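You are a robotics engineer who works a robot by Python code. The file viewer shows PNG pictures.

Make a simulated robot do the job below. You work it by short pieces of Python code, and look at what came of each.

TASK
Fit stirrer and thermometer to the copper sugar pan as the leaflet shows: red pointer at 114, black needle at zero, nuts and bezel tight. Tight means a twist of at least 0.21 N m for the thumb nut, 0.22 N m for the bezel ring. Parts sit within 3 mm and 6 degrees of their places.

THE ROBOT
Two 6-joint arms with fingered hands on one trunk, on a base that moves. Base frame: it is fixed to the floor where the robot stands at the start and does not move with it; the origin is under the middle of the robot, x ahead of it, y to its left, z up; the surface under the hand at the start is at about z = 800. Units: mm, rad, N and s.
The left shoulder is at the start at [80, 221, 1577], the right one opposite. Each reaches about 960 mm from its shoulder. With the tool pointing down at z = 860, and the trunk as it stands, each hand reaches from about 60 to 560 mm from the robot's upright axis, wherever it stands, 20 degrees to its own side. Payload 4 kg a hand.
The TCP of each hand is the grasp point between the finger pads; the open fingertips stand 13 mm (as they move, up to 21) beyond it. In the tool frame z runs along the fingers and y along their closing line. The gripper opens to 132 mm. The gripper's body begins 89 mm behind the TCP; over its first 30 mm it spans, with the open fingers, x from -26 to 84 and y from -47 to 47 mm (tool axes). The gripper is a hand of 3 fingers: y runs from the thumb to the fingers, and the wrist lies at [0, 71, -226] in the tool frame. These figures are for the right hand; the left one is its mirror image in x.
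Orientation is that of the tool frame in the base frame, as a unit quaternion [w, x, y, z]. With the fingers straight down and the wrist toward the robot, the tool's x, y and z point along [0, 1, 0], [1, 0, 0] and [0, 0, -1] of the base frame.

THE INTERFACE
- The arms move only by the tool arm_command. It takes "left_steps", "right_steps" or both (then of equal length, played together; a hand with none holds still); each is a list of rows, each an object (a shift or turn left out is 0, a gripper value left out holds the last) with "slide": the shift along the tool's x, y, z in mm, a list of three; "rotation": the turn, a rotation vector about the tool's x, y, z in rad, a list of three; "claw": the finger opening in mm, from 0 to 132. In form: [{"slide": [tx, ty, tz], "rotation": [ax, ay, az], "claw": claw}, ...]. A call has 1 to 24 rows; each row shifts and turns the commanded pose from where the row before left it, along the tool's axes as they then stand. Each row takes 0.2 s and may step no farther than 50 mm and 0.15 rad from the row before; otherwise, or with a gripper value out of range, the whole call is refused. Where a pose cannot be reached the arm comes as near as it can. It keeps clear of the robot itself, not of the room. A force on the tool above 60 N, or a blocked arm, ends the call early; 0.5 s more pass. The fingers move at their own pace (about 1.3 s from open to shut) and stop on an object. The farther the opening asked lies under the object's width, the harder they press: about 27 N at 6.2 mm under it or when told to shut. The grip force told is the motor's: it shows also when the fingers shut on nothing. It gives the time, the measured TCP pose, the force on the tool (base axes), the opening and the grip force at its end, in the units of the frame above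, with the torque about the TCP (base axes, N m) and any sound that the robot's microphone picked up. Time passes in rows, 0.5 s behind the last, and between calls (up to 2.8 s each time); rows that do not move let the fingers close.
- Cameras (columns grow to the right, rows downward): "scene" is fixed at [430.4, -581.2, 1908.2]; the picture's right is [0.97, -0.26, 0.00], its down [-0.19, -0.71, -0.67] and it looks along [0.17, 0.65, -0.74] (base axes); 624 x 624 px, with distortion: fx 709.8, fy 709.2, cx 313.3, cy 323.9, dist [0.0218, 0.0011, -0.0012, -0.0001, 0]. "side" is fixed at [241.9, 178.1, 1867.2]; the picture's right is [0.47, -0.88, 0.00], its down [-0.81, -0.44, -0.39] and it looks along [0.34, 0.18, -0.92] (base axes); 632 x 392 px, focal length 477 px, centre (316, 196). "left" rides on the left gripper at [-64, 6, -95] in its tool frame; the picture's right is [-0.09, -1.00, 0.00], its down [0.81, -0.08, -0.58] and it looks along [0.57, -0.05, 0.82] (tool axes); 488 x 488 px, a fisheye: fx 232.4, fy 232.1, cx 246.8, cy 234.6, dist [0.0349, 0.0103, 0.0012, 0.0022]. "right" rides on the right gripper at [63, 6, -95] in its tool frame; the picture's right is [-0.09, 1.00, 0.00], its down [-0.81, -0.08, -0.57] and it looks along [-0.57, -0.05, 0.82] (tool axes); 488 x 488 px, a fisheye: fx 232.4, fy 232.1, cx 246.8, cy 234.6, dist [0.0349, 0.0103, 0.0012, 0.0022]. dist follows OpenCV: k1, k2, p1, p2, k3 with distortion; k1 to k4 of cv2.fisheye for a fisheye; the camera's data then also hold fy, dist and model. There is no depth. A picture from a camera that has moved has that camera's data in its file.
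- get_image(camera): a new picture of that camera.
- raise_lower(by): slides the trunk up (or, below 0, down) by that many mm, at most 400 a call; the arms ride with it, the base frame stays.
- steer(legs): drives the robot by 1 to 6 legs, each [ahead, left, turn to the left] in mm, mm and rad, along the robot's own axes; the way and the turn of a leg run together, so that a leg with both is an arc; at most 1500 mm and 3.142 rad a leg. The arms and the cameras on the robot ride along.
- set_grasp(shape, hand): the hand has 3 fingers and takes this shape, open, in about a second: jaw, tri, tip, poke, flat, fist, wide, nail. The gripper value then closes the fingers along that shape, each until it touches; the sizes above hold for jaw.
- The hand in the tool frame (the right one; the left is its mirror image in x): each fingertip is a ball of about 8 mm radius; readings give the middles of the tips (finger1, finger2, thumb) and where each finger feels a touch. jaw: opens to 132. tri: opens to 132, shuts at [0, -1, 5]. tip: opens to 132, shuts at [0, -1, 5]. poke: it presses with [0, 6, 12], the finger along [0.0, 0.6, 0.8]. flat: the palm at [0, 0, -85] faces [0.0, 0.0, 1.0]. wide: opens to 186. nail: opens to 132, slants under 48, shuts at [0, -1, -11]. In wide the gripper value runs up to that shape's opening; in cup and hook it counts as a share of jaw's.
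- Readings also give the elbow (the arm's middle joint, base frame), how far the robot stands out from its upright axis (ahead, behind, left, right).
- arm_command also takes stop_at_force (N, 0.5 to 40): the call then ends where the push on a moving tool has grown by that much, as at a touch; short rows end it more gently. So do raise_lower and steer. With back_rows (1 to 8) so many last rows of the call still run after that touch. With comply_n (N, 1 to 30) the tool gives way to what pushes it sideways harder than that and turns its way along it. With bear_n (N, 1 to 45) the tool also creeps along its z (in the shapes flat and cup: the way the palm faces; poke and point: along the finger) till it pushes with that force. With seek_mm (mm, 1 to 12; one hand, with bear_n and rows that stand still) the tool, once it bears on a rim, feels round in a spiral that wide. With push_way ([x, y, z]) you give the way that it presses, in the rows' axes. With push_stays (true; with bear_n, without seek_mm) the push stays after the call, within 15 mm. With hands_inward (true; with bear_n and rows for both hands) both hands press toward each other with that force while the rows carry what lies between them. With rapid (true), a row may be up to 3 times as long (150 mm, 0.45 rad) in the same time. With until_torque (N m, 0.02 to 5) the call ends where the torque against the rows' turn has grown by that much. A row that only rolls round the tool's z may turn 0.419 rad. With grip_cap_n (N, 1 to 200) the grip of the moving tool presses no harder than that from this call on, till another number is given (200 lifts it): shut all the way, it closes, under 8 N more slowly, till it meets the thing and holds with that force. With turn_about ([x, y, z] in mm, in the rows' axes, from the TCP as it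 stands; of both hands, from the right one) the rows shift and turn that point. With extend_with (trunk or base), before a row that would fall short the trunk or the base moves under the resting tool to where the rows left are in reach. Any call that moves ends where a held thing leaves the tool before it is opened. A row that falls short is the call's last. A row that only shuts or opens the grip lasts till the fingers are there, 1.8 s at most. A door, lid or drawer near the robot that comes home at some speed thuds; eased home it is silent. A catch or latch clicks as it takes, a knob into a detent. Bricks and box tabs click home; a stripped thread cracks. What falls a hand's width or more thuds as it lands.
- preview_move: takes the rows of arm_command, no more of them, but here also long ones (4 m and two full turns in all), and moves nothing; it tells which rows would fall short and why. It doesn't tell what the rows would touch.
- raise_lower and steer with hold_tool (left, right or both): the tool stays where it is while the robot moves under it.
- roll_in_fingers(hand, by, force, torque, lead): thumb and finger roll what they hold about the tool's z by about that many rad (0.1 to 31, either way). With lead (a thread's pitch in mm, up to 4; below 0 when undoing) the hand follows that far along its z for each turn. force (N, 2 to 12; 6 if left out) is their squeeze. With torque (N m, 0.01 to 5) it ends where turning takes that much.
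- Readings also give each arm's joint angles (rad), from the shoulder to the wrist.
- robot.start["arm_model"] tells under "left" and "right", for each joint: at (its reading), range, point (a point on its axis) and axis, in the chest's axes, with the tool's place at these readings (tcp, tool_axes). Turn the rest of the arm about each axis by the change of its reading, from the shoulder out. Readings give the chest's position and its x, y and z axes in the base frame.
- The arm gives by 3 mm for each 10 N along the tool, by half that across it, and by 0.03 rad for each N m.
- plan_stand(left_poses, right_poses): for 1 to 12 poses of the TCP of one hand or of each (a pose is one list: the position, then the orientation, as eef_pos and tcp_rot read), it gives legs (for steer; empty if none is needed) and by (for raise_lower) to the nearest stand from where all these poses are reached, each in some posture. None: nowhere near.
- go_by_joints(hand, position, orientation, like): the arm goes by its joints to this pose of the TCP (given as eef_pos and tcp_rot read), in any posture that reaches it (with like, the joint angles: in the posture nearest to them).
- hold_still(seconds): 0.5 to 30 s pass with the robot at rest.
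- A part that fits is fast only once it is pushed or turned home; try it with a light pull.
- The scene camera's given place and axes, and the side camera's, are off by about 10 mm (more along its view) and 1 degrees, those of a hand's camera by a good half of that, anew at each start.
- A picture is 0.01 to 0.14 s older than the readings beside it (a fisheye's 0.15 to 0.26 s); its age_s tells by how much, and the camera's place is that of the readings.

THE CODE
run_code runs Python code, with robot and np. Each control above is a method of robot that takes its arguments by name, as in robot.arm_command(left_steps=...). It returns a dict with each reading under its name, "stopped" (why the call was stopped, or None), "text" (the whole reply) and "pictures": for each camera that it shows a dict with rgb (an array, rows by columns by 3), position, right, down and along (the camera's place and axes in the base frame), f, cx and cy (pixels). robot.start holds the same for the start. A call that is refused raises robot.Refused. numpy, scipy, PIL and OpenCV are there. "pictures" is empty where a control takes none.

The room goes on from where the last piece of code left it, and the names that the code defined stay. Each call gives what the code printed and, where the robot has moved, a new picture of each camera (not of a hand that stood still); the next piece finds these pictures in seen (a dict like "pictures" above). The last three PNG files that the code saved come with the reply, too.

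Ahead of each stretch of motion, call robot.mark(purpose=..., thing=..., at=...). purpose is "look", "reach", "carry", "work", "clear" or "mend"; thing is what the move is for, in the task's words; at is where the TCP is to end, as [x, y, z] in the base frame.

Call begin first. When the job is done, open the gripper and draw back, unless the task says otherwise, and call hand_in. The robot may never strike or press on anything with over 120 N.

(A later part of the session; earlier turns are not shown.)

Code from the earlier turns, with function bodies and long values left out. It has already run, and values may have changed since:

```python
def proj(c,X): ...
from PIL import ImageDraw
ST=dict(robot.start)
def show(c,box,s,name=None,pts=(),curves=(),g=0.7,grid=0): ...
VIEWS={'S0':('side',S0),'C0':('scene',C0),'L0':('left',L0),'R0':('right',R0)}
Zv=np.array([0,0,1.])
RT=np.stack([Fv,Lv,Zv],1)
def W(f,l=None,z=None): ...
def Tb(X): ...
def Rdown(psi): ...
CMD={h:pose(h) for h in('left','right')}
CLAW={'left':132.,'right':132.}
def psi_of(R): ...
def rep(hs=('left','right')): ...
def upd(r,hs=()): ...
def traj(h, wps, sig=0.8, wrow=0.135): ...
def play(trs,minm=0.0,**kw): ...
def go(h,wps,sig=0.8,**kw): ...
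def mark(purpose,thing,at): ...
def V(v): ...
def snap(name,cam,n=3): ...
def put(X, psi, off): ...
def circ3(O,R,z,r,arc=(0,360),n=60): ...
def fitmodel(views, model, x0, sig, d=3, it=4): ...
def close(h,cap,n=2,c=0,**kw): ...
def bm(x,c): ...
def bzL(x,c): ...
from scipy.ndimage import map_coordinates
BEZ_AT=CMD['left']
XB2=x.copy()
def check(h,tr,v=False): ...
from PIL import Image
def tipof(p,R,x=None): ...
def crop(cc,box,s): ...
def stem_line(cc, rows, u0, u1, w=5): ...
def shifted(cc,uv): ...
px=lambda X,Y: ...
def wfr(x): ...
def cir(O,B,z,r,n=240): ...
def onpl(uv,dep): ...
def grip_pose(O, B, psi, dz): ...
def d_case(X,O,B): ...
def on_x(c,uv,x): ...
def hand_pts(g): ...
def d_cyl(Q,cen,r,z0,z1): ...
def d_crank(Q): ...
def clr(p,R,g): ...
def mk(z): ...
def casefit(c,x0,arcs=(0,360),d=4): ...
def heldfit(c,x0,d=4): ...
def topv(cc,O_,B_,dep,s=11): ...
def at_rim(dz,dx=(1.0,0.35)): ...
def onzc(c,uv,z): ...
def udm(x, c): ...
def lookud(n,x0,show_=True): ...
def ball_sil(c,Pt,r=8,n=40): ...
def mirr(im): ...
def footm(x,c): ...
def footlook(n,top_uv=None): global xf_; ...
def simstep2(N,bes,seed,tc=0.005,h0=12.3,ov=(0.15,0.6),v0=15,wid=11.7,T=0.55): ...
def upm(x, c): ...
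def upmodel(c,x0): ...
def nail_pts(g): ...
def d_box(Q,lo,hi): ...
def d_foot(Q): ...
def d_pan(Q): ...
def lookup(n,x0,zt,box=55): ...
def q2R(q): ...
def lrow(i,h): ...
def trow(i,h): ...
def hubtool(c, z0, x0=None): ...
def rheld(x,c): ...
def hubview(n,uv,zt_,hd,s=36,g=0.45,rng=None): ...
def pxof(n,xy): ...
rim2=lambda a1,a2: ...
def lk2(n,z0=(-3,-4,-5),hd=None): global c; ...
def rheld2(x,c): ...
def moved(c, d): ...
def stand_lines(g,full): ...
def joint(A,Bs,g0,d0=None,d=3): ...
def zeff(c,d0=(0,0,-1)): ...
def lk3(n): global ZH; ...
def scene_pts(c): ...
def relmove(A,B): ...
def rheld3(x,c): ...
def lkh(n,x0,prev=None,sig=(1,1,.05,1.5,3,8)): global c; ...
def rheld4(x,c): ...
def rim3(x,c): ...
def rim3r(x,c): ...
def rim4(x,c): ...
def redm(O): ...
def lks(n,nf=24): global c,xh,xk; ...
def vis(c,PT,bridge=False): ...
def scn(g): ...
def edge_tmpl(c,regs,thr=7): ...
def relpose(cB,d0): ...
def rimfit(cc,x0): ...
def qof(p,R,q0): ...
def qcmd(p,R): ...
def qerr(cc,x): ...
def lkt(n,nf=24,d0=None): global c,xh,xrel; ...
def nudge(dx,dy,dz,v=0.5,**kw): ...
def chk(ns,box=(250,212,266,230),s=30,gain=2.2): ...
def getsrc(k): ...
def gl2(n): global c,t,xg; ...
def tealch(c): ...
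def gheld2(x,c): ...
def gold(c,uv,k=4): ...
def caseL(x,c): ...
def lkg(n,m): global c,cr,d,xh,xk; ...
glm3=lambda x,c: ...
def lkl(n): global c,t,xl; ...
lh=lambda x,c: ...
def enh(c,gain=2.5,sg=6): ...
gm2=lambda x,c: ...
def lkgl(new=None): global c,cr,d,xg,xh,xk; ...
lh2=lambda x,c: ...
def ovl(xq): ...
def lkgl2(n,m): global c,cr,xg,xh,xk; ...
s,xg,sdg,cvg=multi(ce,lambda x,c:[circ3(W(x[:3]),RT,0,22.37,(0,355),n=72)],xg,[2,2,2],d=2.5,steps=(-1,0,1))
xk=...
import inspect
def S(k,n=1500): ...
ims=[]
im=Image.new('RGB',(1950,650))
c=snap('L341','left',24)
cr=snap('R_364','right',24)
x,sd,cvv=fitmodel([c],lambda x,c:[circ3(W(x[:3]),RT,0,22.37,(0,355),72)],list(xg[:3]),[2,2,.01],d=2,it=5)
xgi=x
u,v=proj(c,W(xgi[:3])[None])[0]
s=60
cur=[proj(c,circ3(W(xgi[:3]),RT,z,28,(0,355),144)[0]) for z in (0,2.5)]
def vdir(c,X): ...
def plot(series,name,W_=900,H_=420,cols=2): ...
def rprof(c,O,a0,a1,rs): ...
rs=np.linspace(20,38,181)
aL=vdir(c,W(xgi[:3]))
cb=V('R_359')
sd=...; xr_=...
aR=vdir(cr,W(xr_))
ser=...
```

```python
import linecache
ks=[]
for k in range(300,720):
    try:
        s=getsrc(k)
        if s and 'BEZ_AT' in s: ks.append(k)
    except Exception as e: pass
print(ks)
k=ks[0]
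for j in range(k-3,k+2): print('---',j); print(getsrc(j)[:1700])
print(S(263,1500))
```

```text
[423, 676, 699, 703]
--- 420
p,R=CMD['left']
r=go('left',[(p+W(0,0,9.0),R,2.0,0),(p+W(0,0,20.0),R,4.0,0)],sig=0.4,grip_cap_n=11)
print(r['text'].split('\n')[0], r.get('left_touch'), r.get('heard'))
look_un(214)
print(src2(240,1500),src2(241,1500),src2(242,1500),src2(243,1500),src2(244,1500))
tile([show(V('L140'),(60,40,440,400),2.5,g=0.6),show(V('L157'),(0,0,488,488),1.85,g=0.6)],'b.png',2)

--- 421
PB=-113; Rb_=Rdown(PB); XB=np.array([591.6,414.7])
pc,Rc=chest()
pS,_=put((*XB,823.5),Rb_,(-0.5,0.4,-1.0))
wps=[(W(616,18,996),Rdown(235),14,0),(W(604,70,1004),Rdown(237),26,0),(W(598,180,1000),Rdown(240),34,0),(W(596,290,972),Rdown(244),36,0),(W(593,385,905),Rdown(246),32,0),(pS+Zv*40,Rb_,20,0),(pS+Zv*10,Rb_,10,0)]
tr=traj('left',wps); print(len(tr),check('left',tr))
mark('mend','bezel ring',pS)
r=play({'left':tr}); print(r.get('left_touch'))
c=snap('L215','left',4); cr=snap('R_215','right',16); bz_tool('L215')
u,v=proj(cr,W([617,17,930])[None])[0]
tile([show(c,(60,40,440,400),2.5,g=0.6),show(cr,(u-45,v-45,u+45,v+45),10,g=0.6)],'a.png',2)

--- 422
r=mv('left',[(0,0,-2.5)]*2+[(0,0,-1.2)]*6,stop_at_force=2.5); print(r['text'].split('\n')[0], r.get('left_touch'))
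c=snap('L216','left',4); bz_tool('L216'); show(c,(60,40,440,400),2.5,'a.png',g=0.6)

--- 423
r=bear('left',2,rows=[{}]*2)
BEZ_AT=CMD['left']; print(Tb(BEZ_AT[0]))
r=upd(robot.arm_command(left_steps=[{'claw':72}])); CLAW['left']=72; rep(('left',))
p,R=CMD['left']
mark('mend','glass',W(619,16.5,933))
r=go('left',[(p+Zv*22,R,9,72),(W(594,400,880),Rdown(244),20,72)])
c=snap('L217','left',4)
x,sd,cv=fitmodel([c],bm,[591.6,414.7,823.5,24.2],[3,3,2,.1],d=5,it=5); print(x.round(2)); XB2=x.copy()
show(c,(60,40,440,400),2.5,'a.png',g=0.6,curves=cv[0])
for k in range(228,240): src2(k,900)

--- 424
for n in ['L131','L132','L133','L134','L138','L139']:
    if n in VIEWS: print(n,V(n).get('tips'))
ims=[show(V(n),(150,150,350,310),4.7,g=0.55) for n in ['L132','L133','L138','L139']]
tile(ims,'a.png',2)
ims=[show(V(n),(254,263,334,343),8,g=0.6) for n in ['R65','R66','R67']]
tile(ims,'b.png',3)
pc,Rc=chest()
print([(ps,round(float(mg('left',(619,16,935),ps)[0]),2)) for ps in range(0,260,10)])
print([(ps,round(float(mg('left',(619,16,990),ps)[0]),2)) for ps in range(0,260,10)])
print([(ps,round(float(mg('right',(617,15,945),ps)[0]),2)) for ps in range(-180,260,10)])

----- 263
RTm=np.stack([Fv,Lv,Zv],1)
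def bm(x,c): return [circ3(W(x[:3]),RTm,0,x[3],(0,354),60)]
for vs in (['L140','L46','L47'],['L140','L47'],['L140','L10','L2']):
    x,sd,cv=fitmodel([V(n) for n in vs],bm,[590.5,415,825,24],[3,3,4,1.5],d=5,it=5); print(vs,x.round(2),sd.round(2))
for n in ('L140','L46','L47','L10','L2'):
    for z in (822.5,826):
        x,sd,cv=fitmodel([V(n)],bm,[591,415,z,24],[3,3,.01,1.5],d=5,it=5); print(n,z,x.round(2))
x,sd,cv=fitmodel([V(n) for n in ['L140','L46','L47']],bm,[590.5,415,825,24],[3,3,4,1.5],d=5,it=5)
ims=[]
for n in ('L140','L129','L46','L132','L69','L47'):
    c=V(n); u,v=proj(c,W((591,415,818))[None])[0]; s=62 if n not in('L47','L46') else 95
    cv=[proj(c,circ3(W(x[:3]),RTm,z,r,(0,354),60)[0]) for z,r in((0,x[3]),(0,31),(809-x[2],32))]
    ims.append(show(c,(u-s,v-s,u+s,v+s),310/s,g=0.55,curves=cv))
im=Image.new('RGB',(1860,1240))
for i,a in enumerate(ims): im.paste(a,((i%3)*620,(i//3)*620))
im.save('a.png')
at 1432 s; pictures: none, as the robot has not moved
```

```python
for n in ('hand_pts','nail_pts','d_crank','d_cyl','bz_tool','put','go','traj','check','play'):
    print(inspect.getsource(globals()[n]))
print(XB2, Tb(BEZ_AT[0]), psi_of(BEZ_AT[1]))
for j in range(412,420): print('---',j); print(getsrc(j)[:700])
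```

```text
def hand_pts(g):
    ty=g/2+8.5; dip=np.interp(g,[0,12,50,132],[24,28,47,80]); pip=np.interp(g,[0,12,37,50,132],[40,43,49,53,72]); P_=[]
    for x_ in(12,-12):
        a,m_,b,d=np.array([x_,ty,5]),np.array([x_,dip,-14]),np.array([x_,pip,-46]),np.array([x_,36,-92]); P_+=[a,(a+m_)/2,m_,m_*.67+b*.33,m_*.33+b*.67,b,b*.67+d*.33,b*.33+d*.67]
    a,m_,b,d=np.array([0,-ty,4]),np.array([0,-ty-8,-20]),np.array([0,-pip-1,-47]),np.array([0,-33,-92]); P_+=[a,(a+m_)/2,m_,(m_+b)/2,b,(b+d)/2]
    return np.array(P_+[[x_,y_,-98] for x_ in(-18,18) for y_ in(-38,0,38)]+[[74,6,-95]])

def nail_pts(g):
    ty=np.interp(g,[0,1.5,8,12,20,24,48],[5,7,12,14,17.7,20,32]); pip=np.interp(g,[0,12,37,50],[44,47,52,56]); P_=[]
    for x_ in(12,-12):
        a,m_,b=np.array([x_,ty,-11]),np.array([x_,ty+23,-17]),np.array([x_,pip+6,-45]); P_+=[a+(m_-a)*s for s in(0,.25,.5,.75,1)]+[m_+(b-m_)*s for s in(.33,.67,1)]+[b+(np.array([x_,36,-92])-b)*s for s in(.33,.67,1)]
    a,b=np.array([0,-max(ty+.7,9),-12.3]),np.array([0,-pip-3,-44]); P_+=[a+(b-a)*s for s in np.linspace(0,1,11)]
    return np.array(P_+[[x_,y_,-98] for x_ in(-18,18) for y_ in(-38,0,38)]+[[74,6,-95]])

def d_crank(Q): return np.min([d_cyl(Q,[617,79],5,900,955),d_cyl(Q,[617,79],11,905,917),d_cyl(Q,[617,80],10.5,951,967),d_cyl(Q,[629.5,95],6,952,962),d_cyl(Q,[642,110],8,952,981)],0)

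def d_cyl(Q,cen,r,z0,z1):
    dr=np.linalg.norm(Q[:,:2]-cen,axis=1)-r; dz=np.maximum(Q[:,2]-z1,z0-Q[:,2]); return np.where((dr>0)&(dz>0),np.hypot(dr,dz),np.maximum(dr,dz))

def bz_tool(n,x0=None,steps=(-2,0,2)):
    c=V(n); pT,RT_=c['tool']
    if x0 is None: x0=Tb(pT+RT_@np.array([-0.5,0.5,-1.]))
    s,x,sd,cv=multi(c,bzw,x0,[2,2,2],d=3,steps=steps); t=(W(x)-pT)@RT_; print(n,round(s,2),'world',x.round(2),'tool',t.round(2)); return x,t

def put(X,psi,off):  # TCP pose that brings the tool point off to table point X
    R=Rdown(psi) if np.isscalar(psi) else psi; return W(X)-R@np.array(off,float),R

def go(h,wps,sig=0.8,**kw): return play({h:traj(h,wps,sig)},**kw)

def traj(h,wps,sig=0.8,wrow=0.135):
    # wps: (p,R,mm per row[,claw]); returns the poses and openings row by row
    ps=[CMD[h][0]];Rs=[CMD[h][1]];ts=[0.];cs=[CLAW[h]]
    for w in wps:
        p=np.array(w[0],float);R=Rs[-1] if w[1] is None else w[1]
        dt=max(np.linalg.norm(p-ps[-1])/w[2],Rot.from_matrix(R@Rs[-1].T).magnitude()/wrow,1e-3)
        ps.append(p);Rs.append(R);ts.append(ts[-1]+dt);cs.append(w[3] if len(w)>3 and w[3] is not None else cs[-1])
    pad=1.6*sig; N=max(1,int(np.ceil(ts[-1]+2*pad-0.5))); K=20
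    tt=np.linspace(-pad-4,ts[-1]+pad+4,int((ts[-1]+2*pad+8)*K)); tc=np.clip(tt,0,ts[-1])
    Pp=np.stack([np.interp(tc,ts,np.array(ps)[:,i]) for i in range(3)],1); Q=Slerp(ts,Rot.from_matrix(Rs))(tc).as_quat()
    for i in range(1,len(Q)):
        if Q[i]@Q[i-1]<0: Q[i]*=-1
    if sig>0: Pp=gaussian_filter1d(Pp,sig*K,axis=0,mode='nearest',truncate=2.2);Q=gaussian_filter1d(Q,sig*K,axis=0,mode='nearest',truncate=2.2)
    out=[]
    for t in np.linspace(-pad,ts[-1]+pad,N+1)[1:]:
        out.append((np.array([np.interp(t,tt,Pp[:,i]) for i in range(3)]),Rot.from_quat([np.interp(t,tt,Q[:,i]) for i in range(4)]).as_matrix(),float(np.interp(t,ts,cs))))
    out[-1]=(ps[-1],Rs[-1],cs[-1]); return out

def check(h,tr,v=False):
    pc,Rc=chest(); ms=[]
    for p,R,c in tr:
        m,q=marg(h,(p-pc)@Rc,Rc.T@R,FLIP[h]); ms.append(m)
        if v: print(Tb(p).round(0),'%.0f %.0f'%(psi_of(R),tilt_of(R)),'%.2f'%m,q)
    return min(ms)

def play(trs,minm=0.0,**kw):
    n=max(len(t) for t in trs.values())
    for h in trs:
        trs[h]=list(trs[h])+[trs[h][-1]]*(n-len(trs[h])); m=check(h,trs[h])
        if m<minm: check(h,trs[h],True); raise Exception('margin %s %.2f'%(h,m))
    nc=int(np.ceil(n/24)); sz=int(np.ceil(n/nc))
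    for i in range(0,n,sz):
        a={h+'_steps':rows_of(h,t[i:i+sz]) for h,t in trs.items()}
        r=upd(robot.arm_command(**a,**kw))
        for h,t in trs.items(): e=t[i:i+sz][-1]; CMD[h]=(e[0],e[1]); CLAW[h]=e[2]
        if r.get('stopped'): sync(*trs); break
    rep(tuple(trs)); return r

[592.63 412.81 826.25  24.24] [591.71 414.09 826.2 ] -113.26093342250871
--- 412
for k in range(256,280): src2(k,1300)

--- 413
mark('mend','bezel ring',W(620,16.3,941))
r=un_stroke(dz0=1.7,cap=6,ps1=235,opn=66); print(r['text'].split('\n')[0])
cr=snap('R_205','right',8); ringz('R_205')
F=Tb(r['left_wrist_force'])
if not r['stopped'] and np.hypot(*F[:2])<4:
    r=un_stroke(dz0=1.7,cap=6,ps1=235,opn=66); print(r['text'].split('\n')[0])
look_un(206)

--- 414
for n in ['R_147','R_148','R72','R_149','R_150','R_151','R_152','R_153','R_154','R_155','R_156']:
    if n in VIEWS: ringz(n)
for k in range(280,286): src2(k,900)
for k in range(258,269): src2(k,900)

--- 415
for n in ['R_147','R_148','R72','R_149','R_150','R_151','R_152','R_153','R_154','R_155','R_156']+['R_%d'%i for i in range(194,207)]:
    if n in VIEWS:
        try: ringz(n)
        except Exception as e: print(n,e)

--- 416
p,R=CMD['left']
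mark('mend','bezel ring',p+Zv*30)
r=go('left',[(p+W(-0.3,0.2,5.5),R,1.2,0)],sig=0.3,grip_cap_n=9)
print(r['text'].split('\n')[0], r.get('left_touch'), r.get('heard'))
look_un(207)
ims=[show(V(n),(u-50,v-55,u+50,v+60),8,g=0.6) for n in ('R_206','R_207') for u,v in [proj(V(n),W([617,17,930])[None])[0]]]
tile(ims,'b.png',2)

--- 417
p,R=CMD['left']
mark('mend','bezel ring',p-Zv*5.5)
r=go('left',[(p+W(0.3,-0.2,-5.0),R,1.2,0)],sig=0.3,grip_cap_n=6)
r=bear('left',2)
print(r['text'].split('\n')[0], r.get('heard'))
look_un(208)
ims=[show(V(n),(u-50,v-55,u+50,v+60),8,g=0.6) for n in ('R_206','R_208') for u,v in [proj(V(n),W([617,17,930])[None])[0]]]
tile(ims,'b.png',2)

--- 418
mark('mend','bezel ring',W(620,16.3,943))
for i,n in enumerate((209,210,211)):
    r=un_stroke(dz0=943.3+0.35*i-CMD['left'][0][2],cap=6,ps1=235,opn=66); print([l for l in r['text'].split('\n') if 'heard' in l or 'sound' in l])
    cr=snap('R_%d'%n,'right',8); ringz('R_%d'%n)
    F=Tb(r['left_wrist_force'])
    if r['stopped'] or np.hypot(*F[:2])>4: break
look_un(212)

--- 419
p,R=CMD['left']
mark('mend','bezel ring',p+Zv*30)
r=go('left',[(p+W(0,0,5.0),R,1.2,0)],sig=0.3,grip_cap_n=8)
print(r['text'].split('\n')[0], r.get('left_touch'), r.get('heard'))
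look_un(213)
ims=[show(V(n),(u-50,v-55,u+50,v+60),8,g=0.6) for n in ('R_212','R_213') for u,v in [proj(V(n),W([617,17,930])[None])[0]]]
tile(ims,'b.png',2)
at 1432 s; pictures: none, as the robot has not moved
```

```python
PB=-113; Rb_=Rdown(PB); XB=np.array([591.6,414.3])
wps=[(W(615,16,985),Rdown(194),14,48),(W(602,45,1008),Rdown(204),22,48),(W(592,120,1012),Rdown(217),32,48),(W(592,230,995),Rdown(232),38,48),(W(593,330,945),Rdown(242),38,48),(W(592,400,893),Rb_,28,48),(W(591.7,414,872),Rb_,14,48)]
tr=traj('left',wps); print(len(tr),check('left',tr))
dm=[]
for p,R,g in tr:
    Q=(p+nail_pts(g)@R.T)@RT
    dm.append(min(d_crank(Q).min(),d_cyl(Q,[617,140],27,900,939).min(),d_cyl(Q,[618,16],28,900,938).min())-8)
print(np.round(dm,0))
assert min(dm)>8
mark('mend','bezel ring',W(591.7,414,825))
r=play({'left':tr})
if not r['stopped']:
    r=upd(robot.set_grasp(shape='jaw',hand='left')); CLAW['left']=132; rep(('left',))
c=snap('L342','left',6)
x,sd,cv=fitmodel([c],bm,[592,413.5,825,24.24],[3,3,2,.05],d=5,it=5); print(x.round(2),sd.round(2))
show(c,(60,40,440,400),3.5,'a.png',g=0.6,curves=cv[0])
```

```text
20 0.40919586936633356
[ 24.  32.  45.  46.  44.  37.  36.  50.  64.  66.  69.  76.  92. 113. 132. 150. 165. 175. 180. 181.]
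left T [589.1 414.3 871.4] psi -112.8 tilt 0.3 d_cmd [-2.6  0.3 -0.6] 0.4 deg F [ 0.4  0.8 -0.7] Tq [ 0.01 -0.   -0.01] gap 48.4 grip 0.1
left T [589.7 414.4 871. ] psi -112.8 tilt 0.4 d_cmd [-2.   0.4 -1. ] 0.4 deg F [ 0.3 -0.1  0.1] Tq [-0.   -0.01  0.  ] gap 131.8 grip 0.1
[592.82 413.28 825.19  24.24] [0.19 0.1  0.42 0.05]
at 1437 s; pictures: scene, left, side, a.png
```

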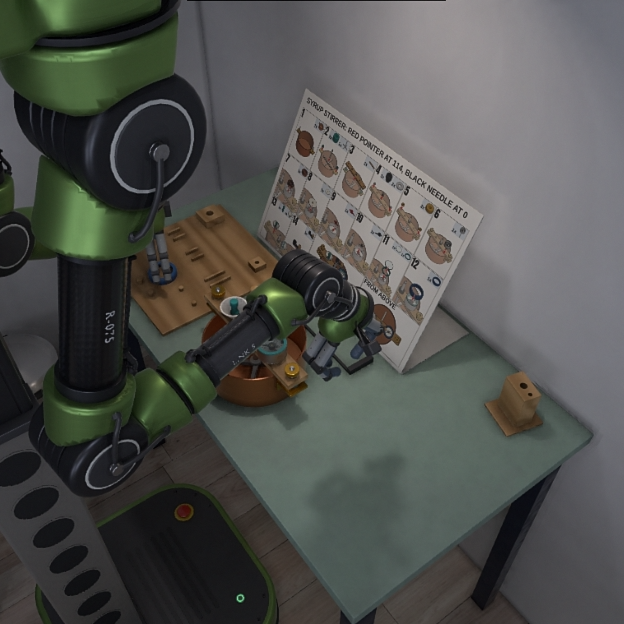

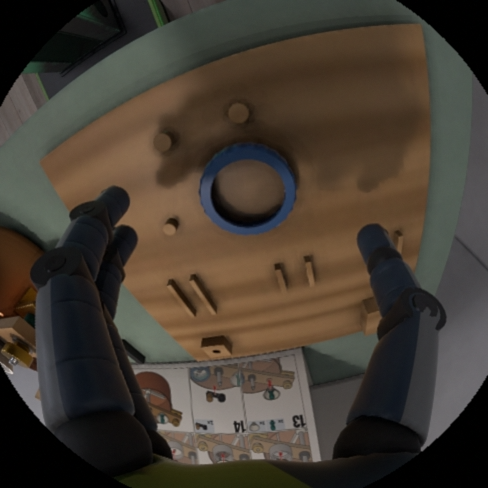

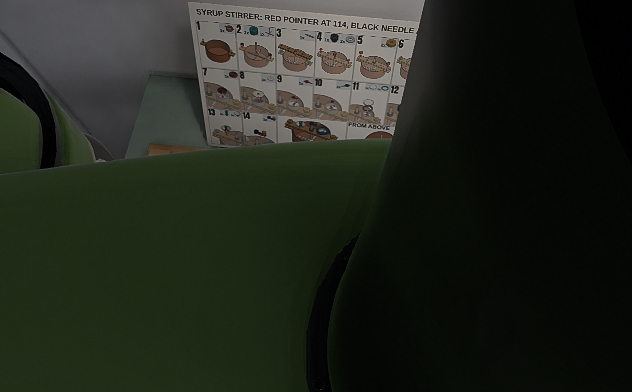

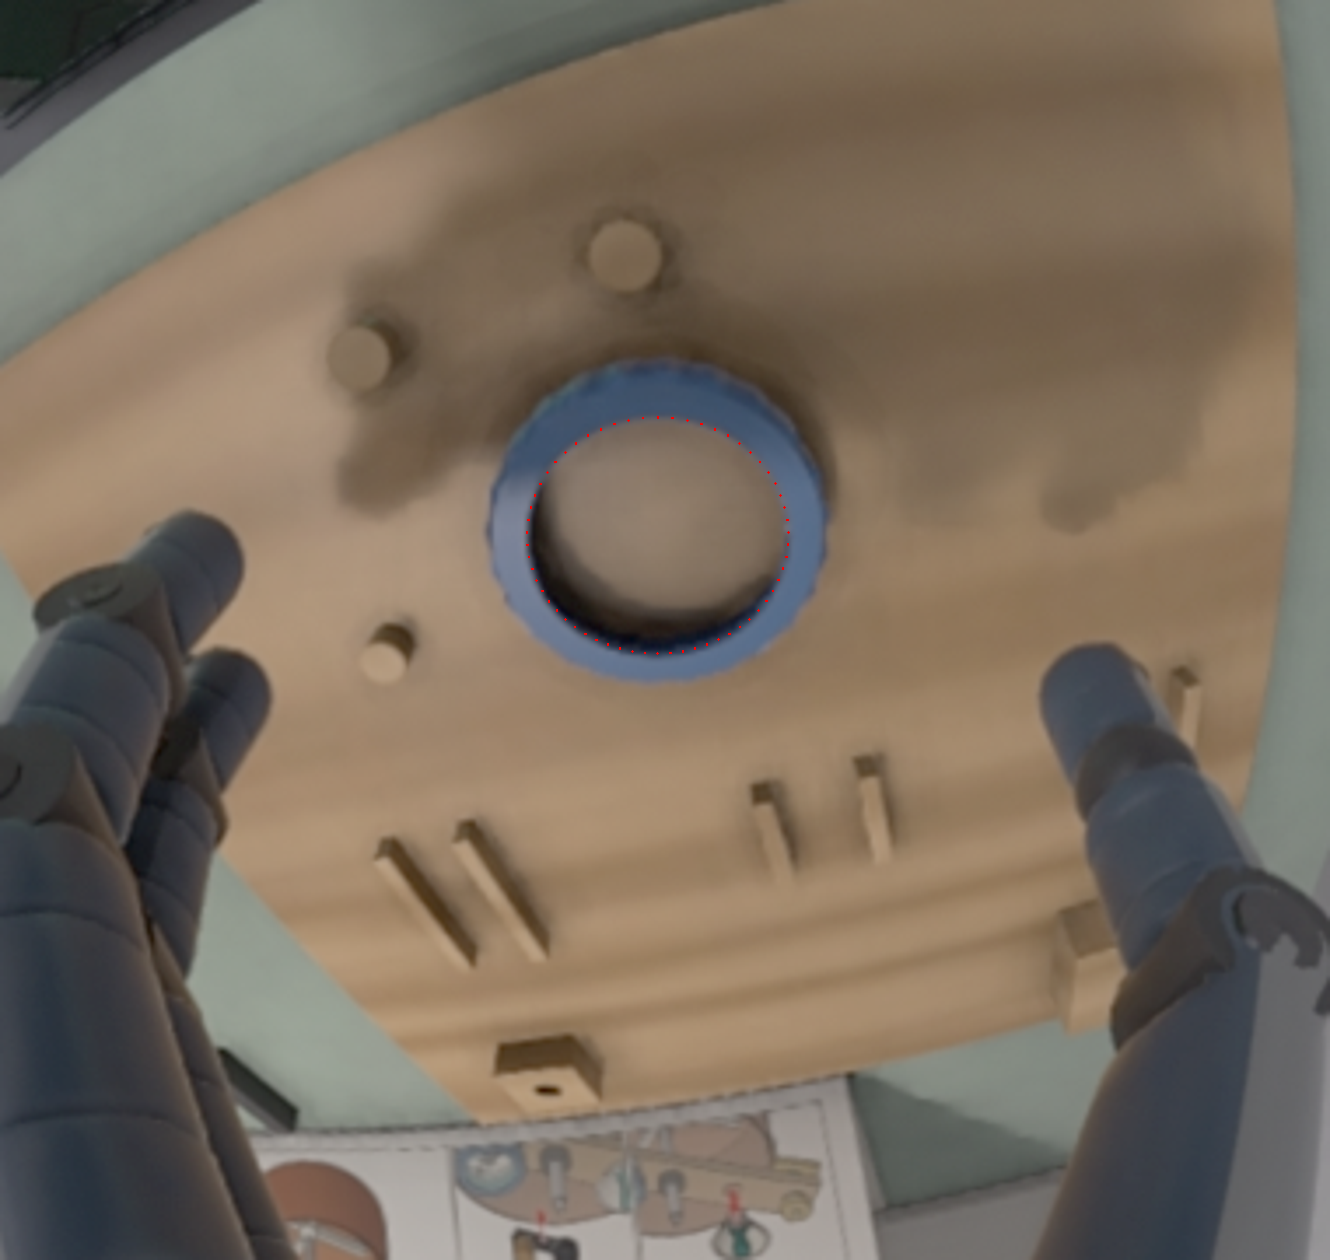

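```python
XB=np.array([592.4,413.6])
p1,_=put((*XB,850),Rb_,(0,0.4,0)); p2,_=put((*XB,834),Rb_,(0,0.4,0)); p3,_=put((*XB,825.4),Rb_,(0,0.4,0))
r=go('left',[(p1,Rb_,6,84),(p2,Rb_,6,76)])
c=snap('L343','left',6)
x,sd,cv=fitmodel([c],bm,[592.6,413.3,825,24.24],[3,3,2,.05],d=5,it=5); print(x.round(2),sd.round(2))
show(c,(60,40,440,400),3.5,'a.png',g=0.6,curves=cv[0])
```

```text
left T [591.2 414.4 833. ] psi -112.8 tilt 0.4 d_cmd [-1.4  0.4 -1. ] 0.4 deg F [ 0.7 -0.6  0.1] Tq [ 0.03 -0.01  0.  ] gap 74.9 grip 0.0
[593.39 413.   825.69  24.24] [0.17 0.08 0.27 0.05]
at 1440 s; pictures: scene, left, side, a.png
```

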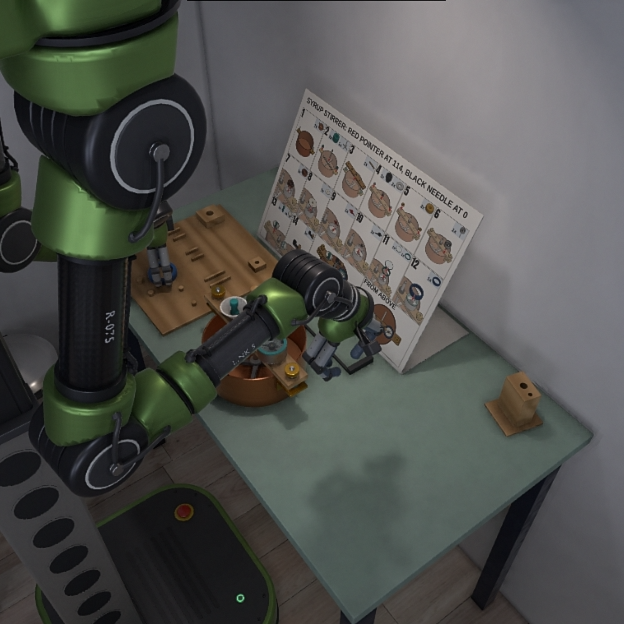

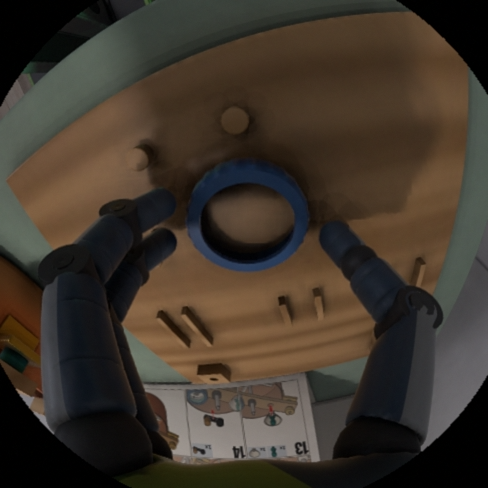

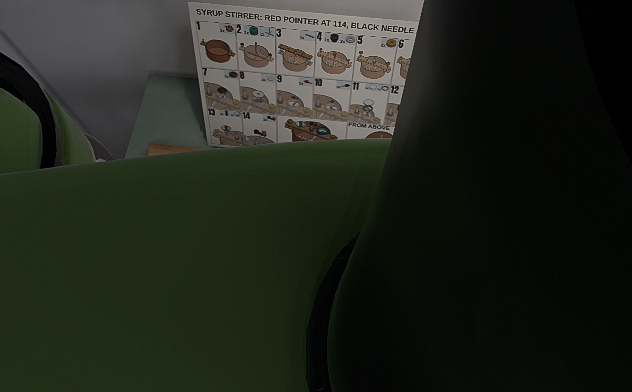

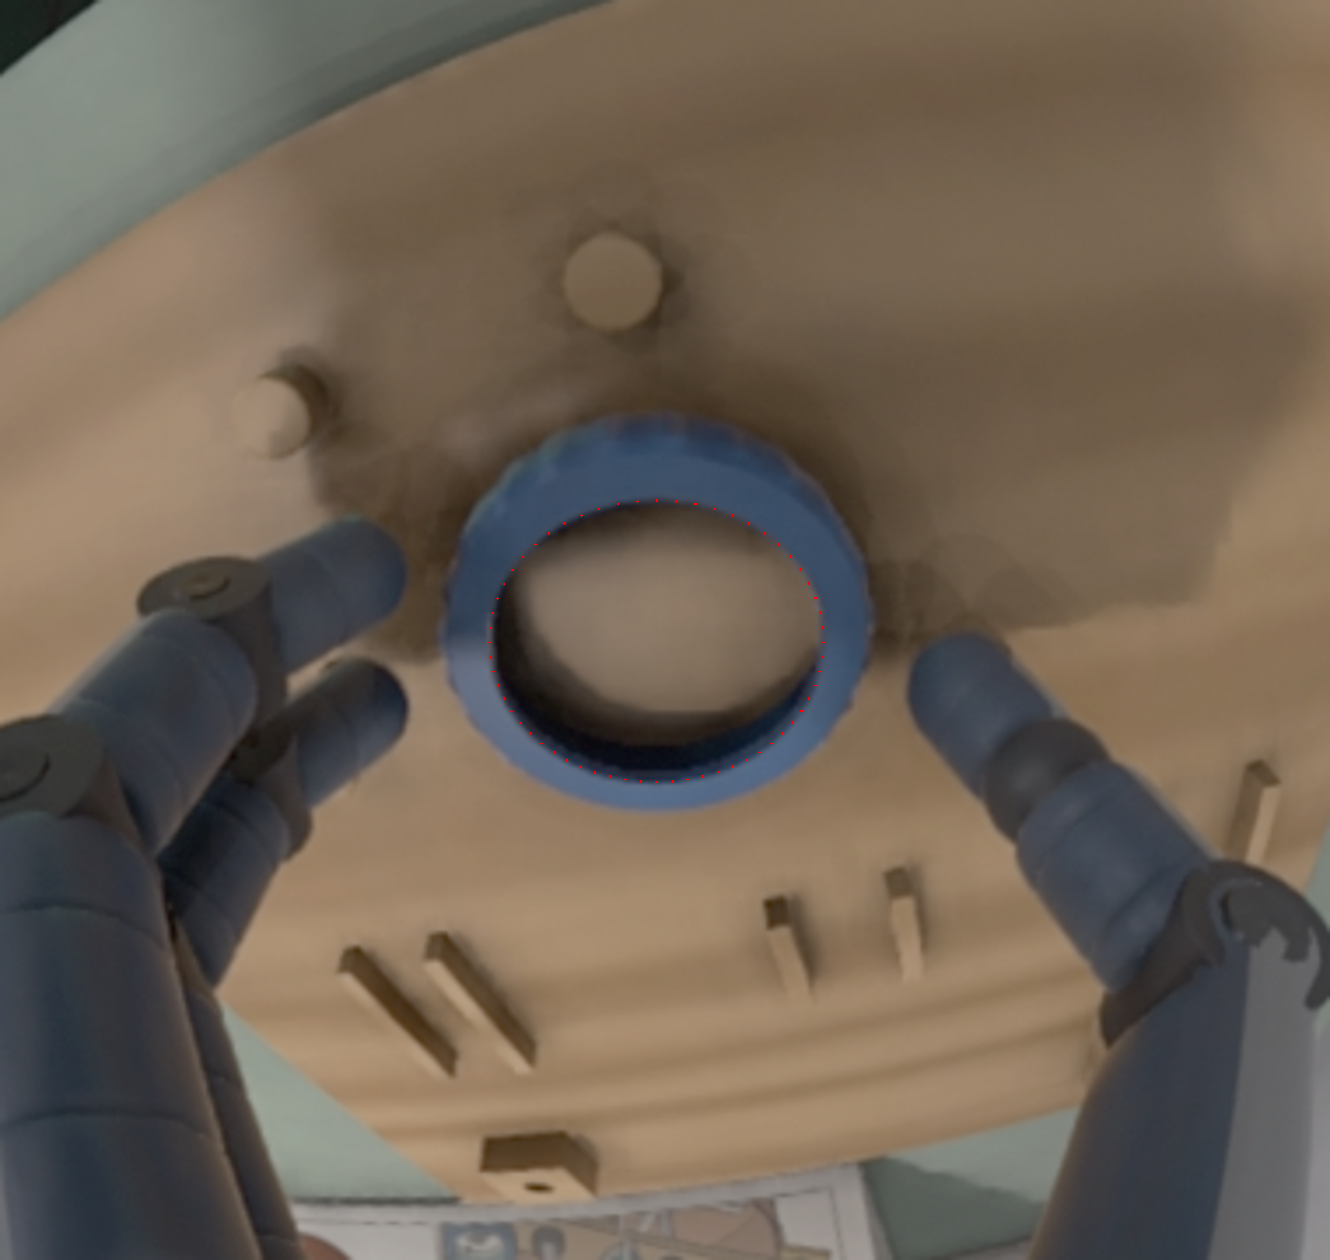

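```python
XB=np.array([593.2,413.2])
p3,_=put((*XB,825.8),Rb_,(0,0.4,0))
r=go('left',[(p3,Rb_,4,76)],sig=0,stop_at_force=3)
if not r['stopped']: r=close('left',12,2)
c=snap('L344','left',6)
xb,sd,cv=fitmodel([c],bzL,[0,0,0,0,0],[3,3,1.5,2,2],d=5,it=5); print(xb.round(2),sd.round(2))
show(c,(90,110,410,340),5,'a.png',g=0.6,curves=cv[0]); print(r.get('left_touch'))
```

```text
left T [591.5 414.5 824.7] psi -112.8 tilt 0.4 d_cmd [-1.9  1.  -1.1] 0.4 deg F [-0.1 -0.8 -1. ] Tq [ 0.02 -0.01  0.  ] gap 76.0 grip 0.0
left T [591.3 414.6 824.6] psi -112.8 tilt 0.4 d_cmd [-2.1  1.  -1.2] 0.4 deg F [ 0.9 -0.2 -0.3] Tq [-0.01  0.    0.02] gap 56.5 grip 11.9
[[-12.0, 36.5, 4.8], [12.3, 35.9, 5.4], [-0.8, -36.8, 2.3]] [[-10.3, 31.2, 5.3], [10.3, 29.6, 4.8], [-1.2, -30.0, 4.3]]
[-0.01  0.55 -1.04  0.45 -0.13] [0.17 0.07 0.29 0.37 0.41]
[[-10.3, 31.2, 5.3], [10.3, 29.6, 4.8], [-1.2, -30.0, 4.3]]
at 1442 s; pictures: scene, left, side, a.png
```

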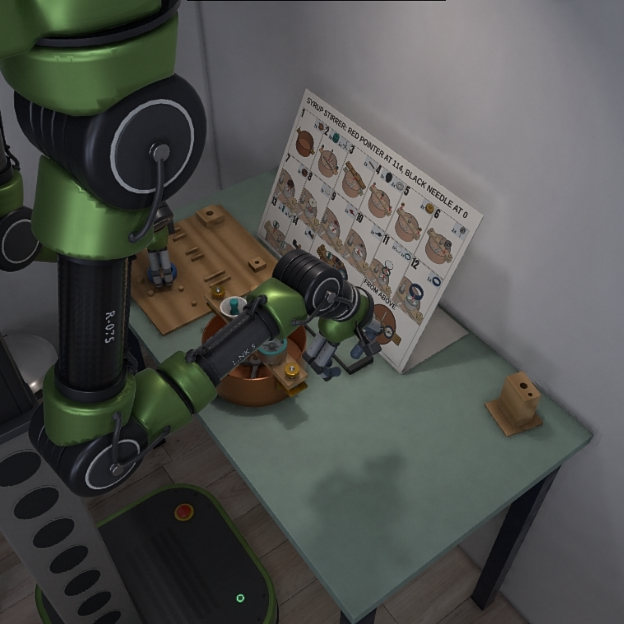

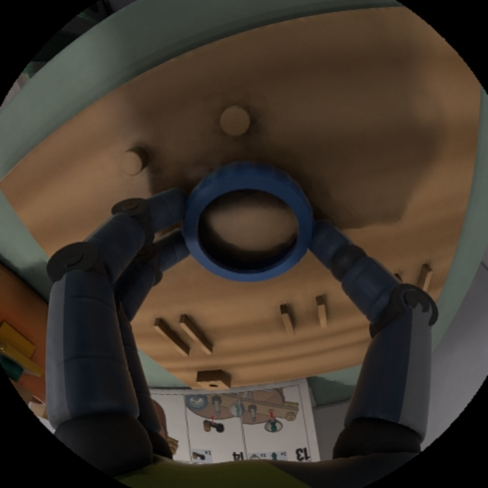

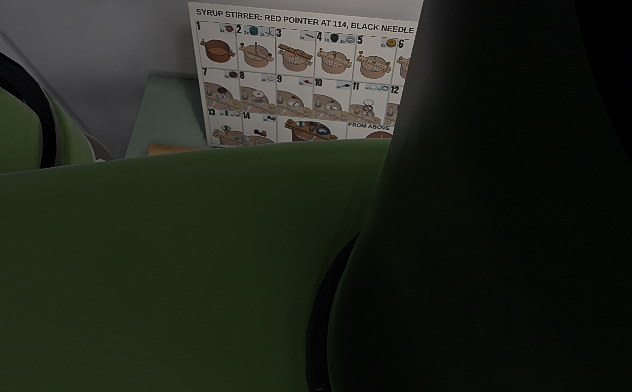

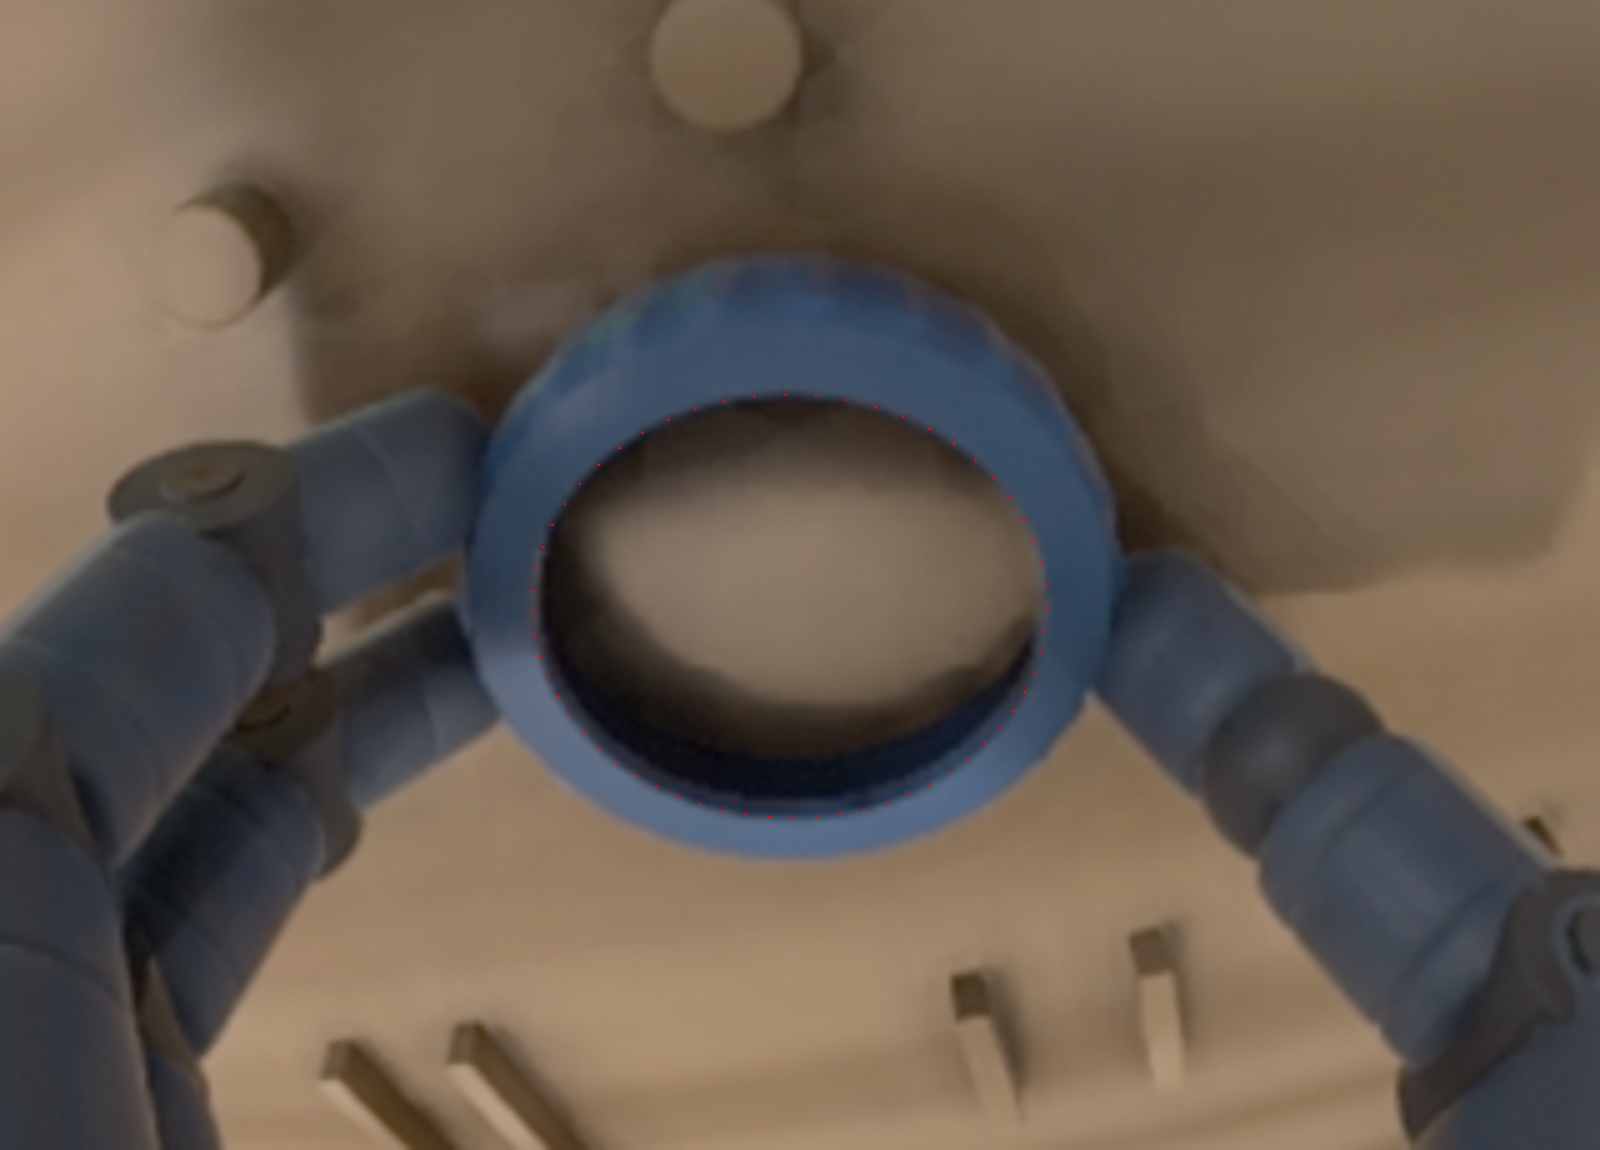

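```python
PC=-123; RC_=Rdown(PC); off=(0,0.55,0)
pT,_=put((619.8,16.2,962),RC_,off)
mark('mend','bezel ring',pT-Zv*20)
p,R=CMD['left']
r=go('left',[(p+Zv*22,R,7)],sig=0.6)
print(r.get('left_touch'))
if not r['stopped'] and ST['left_finger_gap']>52:
    wps=[(W((593,385,905)),Rdown(-114),26),(W((596,290,975)),Rdown(-117),30),(W((596,180,1002)),Rdown(-120),30),(W((600,75,1006)),Rdown(-122),26),(W((616,20,998)),RC_,16),(pT+Zv*20,RC_,10),(pT,RC_,7)]
    tr=traj('left',wps); print(len(tr),check('left',tr))
    ring=np.array([[32*np.cos(t),32*np.sin(t),z] for t in np.linspace(0,6.28,24) for z in (0,13.5)])
    dm=[min(d_crank((p+ring@R.T)@RT).min(),d_crank((p+hand_pts(56)@R.T)@RT).min()-8) for p,R,g in tr]; print(np.round(dm))
    assert min(dm)>6
    r=play({'left':tr})
c=snap('L345','left',6); cr=snap('R_365','right',8)
xb,sd,cv=fitmodel([c],bzL,xb,[3,3,1,2,2],d=4,it=5); print(xb.round(2),sd.round(2))
show(c,(150,110,350,310),8,'a.png',g=0.6,curves=cv[0])
u,v=proj(cr,W((617,17,940))[None])[0]; show(cr,(u-60,v-60,u+60,v+60),10,'b.png',g=0.7)
```

```text
left T [590.8 413.7 846. ] psi -112.8 tilt 0.4 d_cmd [-2.6  0.1 -1.8] 0.4 deg F [-0.2 -0.2 -0.8] Tq [ 0.02 -0.01  0.  ] gap 56.5 grip 12.4
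[[-10.7, 31.4, 4.8], [10.2, 30.6, 4.7], [-0.7, -30.4, 4.1]]
25 0.09440369889045708
[244. 234. 221. 204. 184. 161. 140. 118.  95.  75.  56.  34.  17.  11.  13.  16.  21.  20.  20.  21.  20.  21.  21.  20.  20.]
left T [618.7  18.  960.5] psi -122.7 tilt 0.5 d_cmd [-1.4  1.4 -1.5] 0.6 deg F [-0.3 -1.1  0. ] Tq [ 0.01 -0.02 -0.01] gap 56.5 grip 12.2
[ 0.01  0.4  -0.83  0.78  0.74] [0.18 0.07 0.3  0.39 0.45]
at 1450 s; pictures: scene, left, side, a.png, b.png
```

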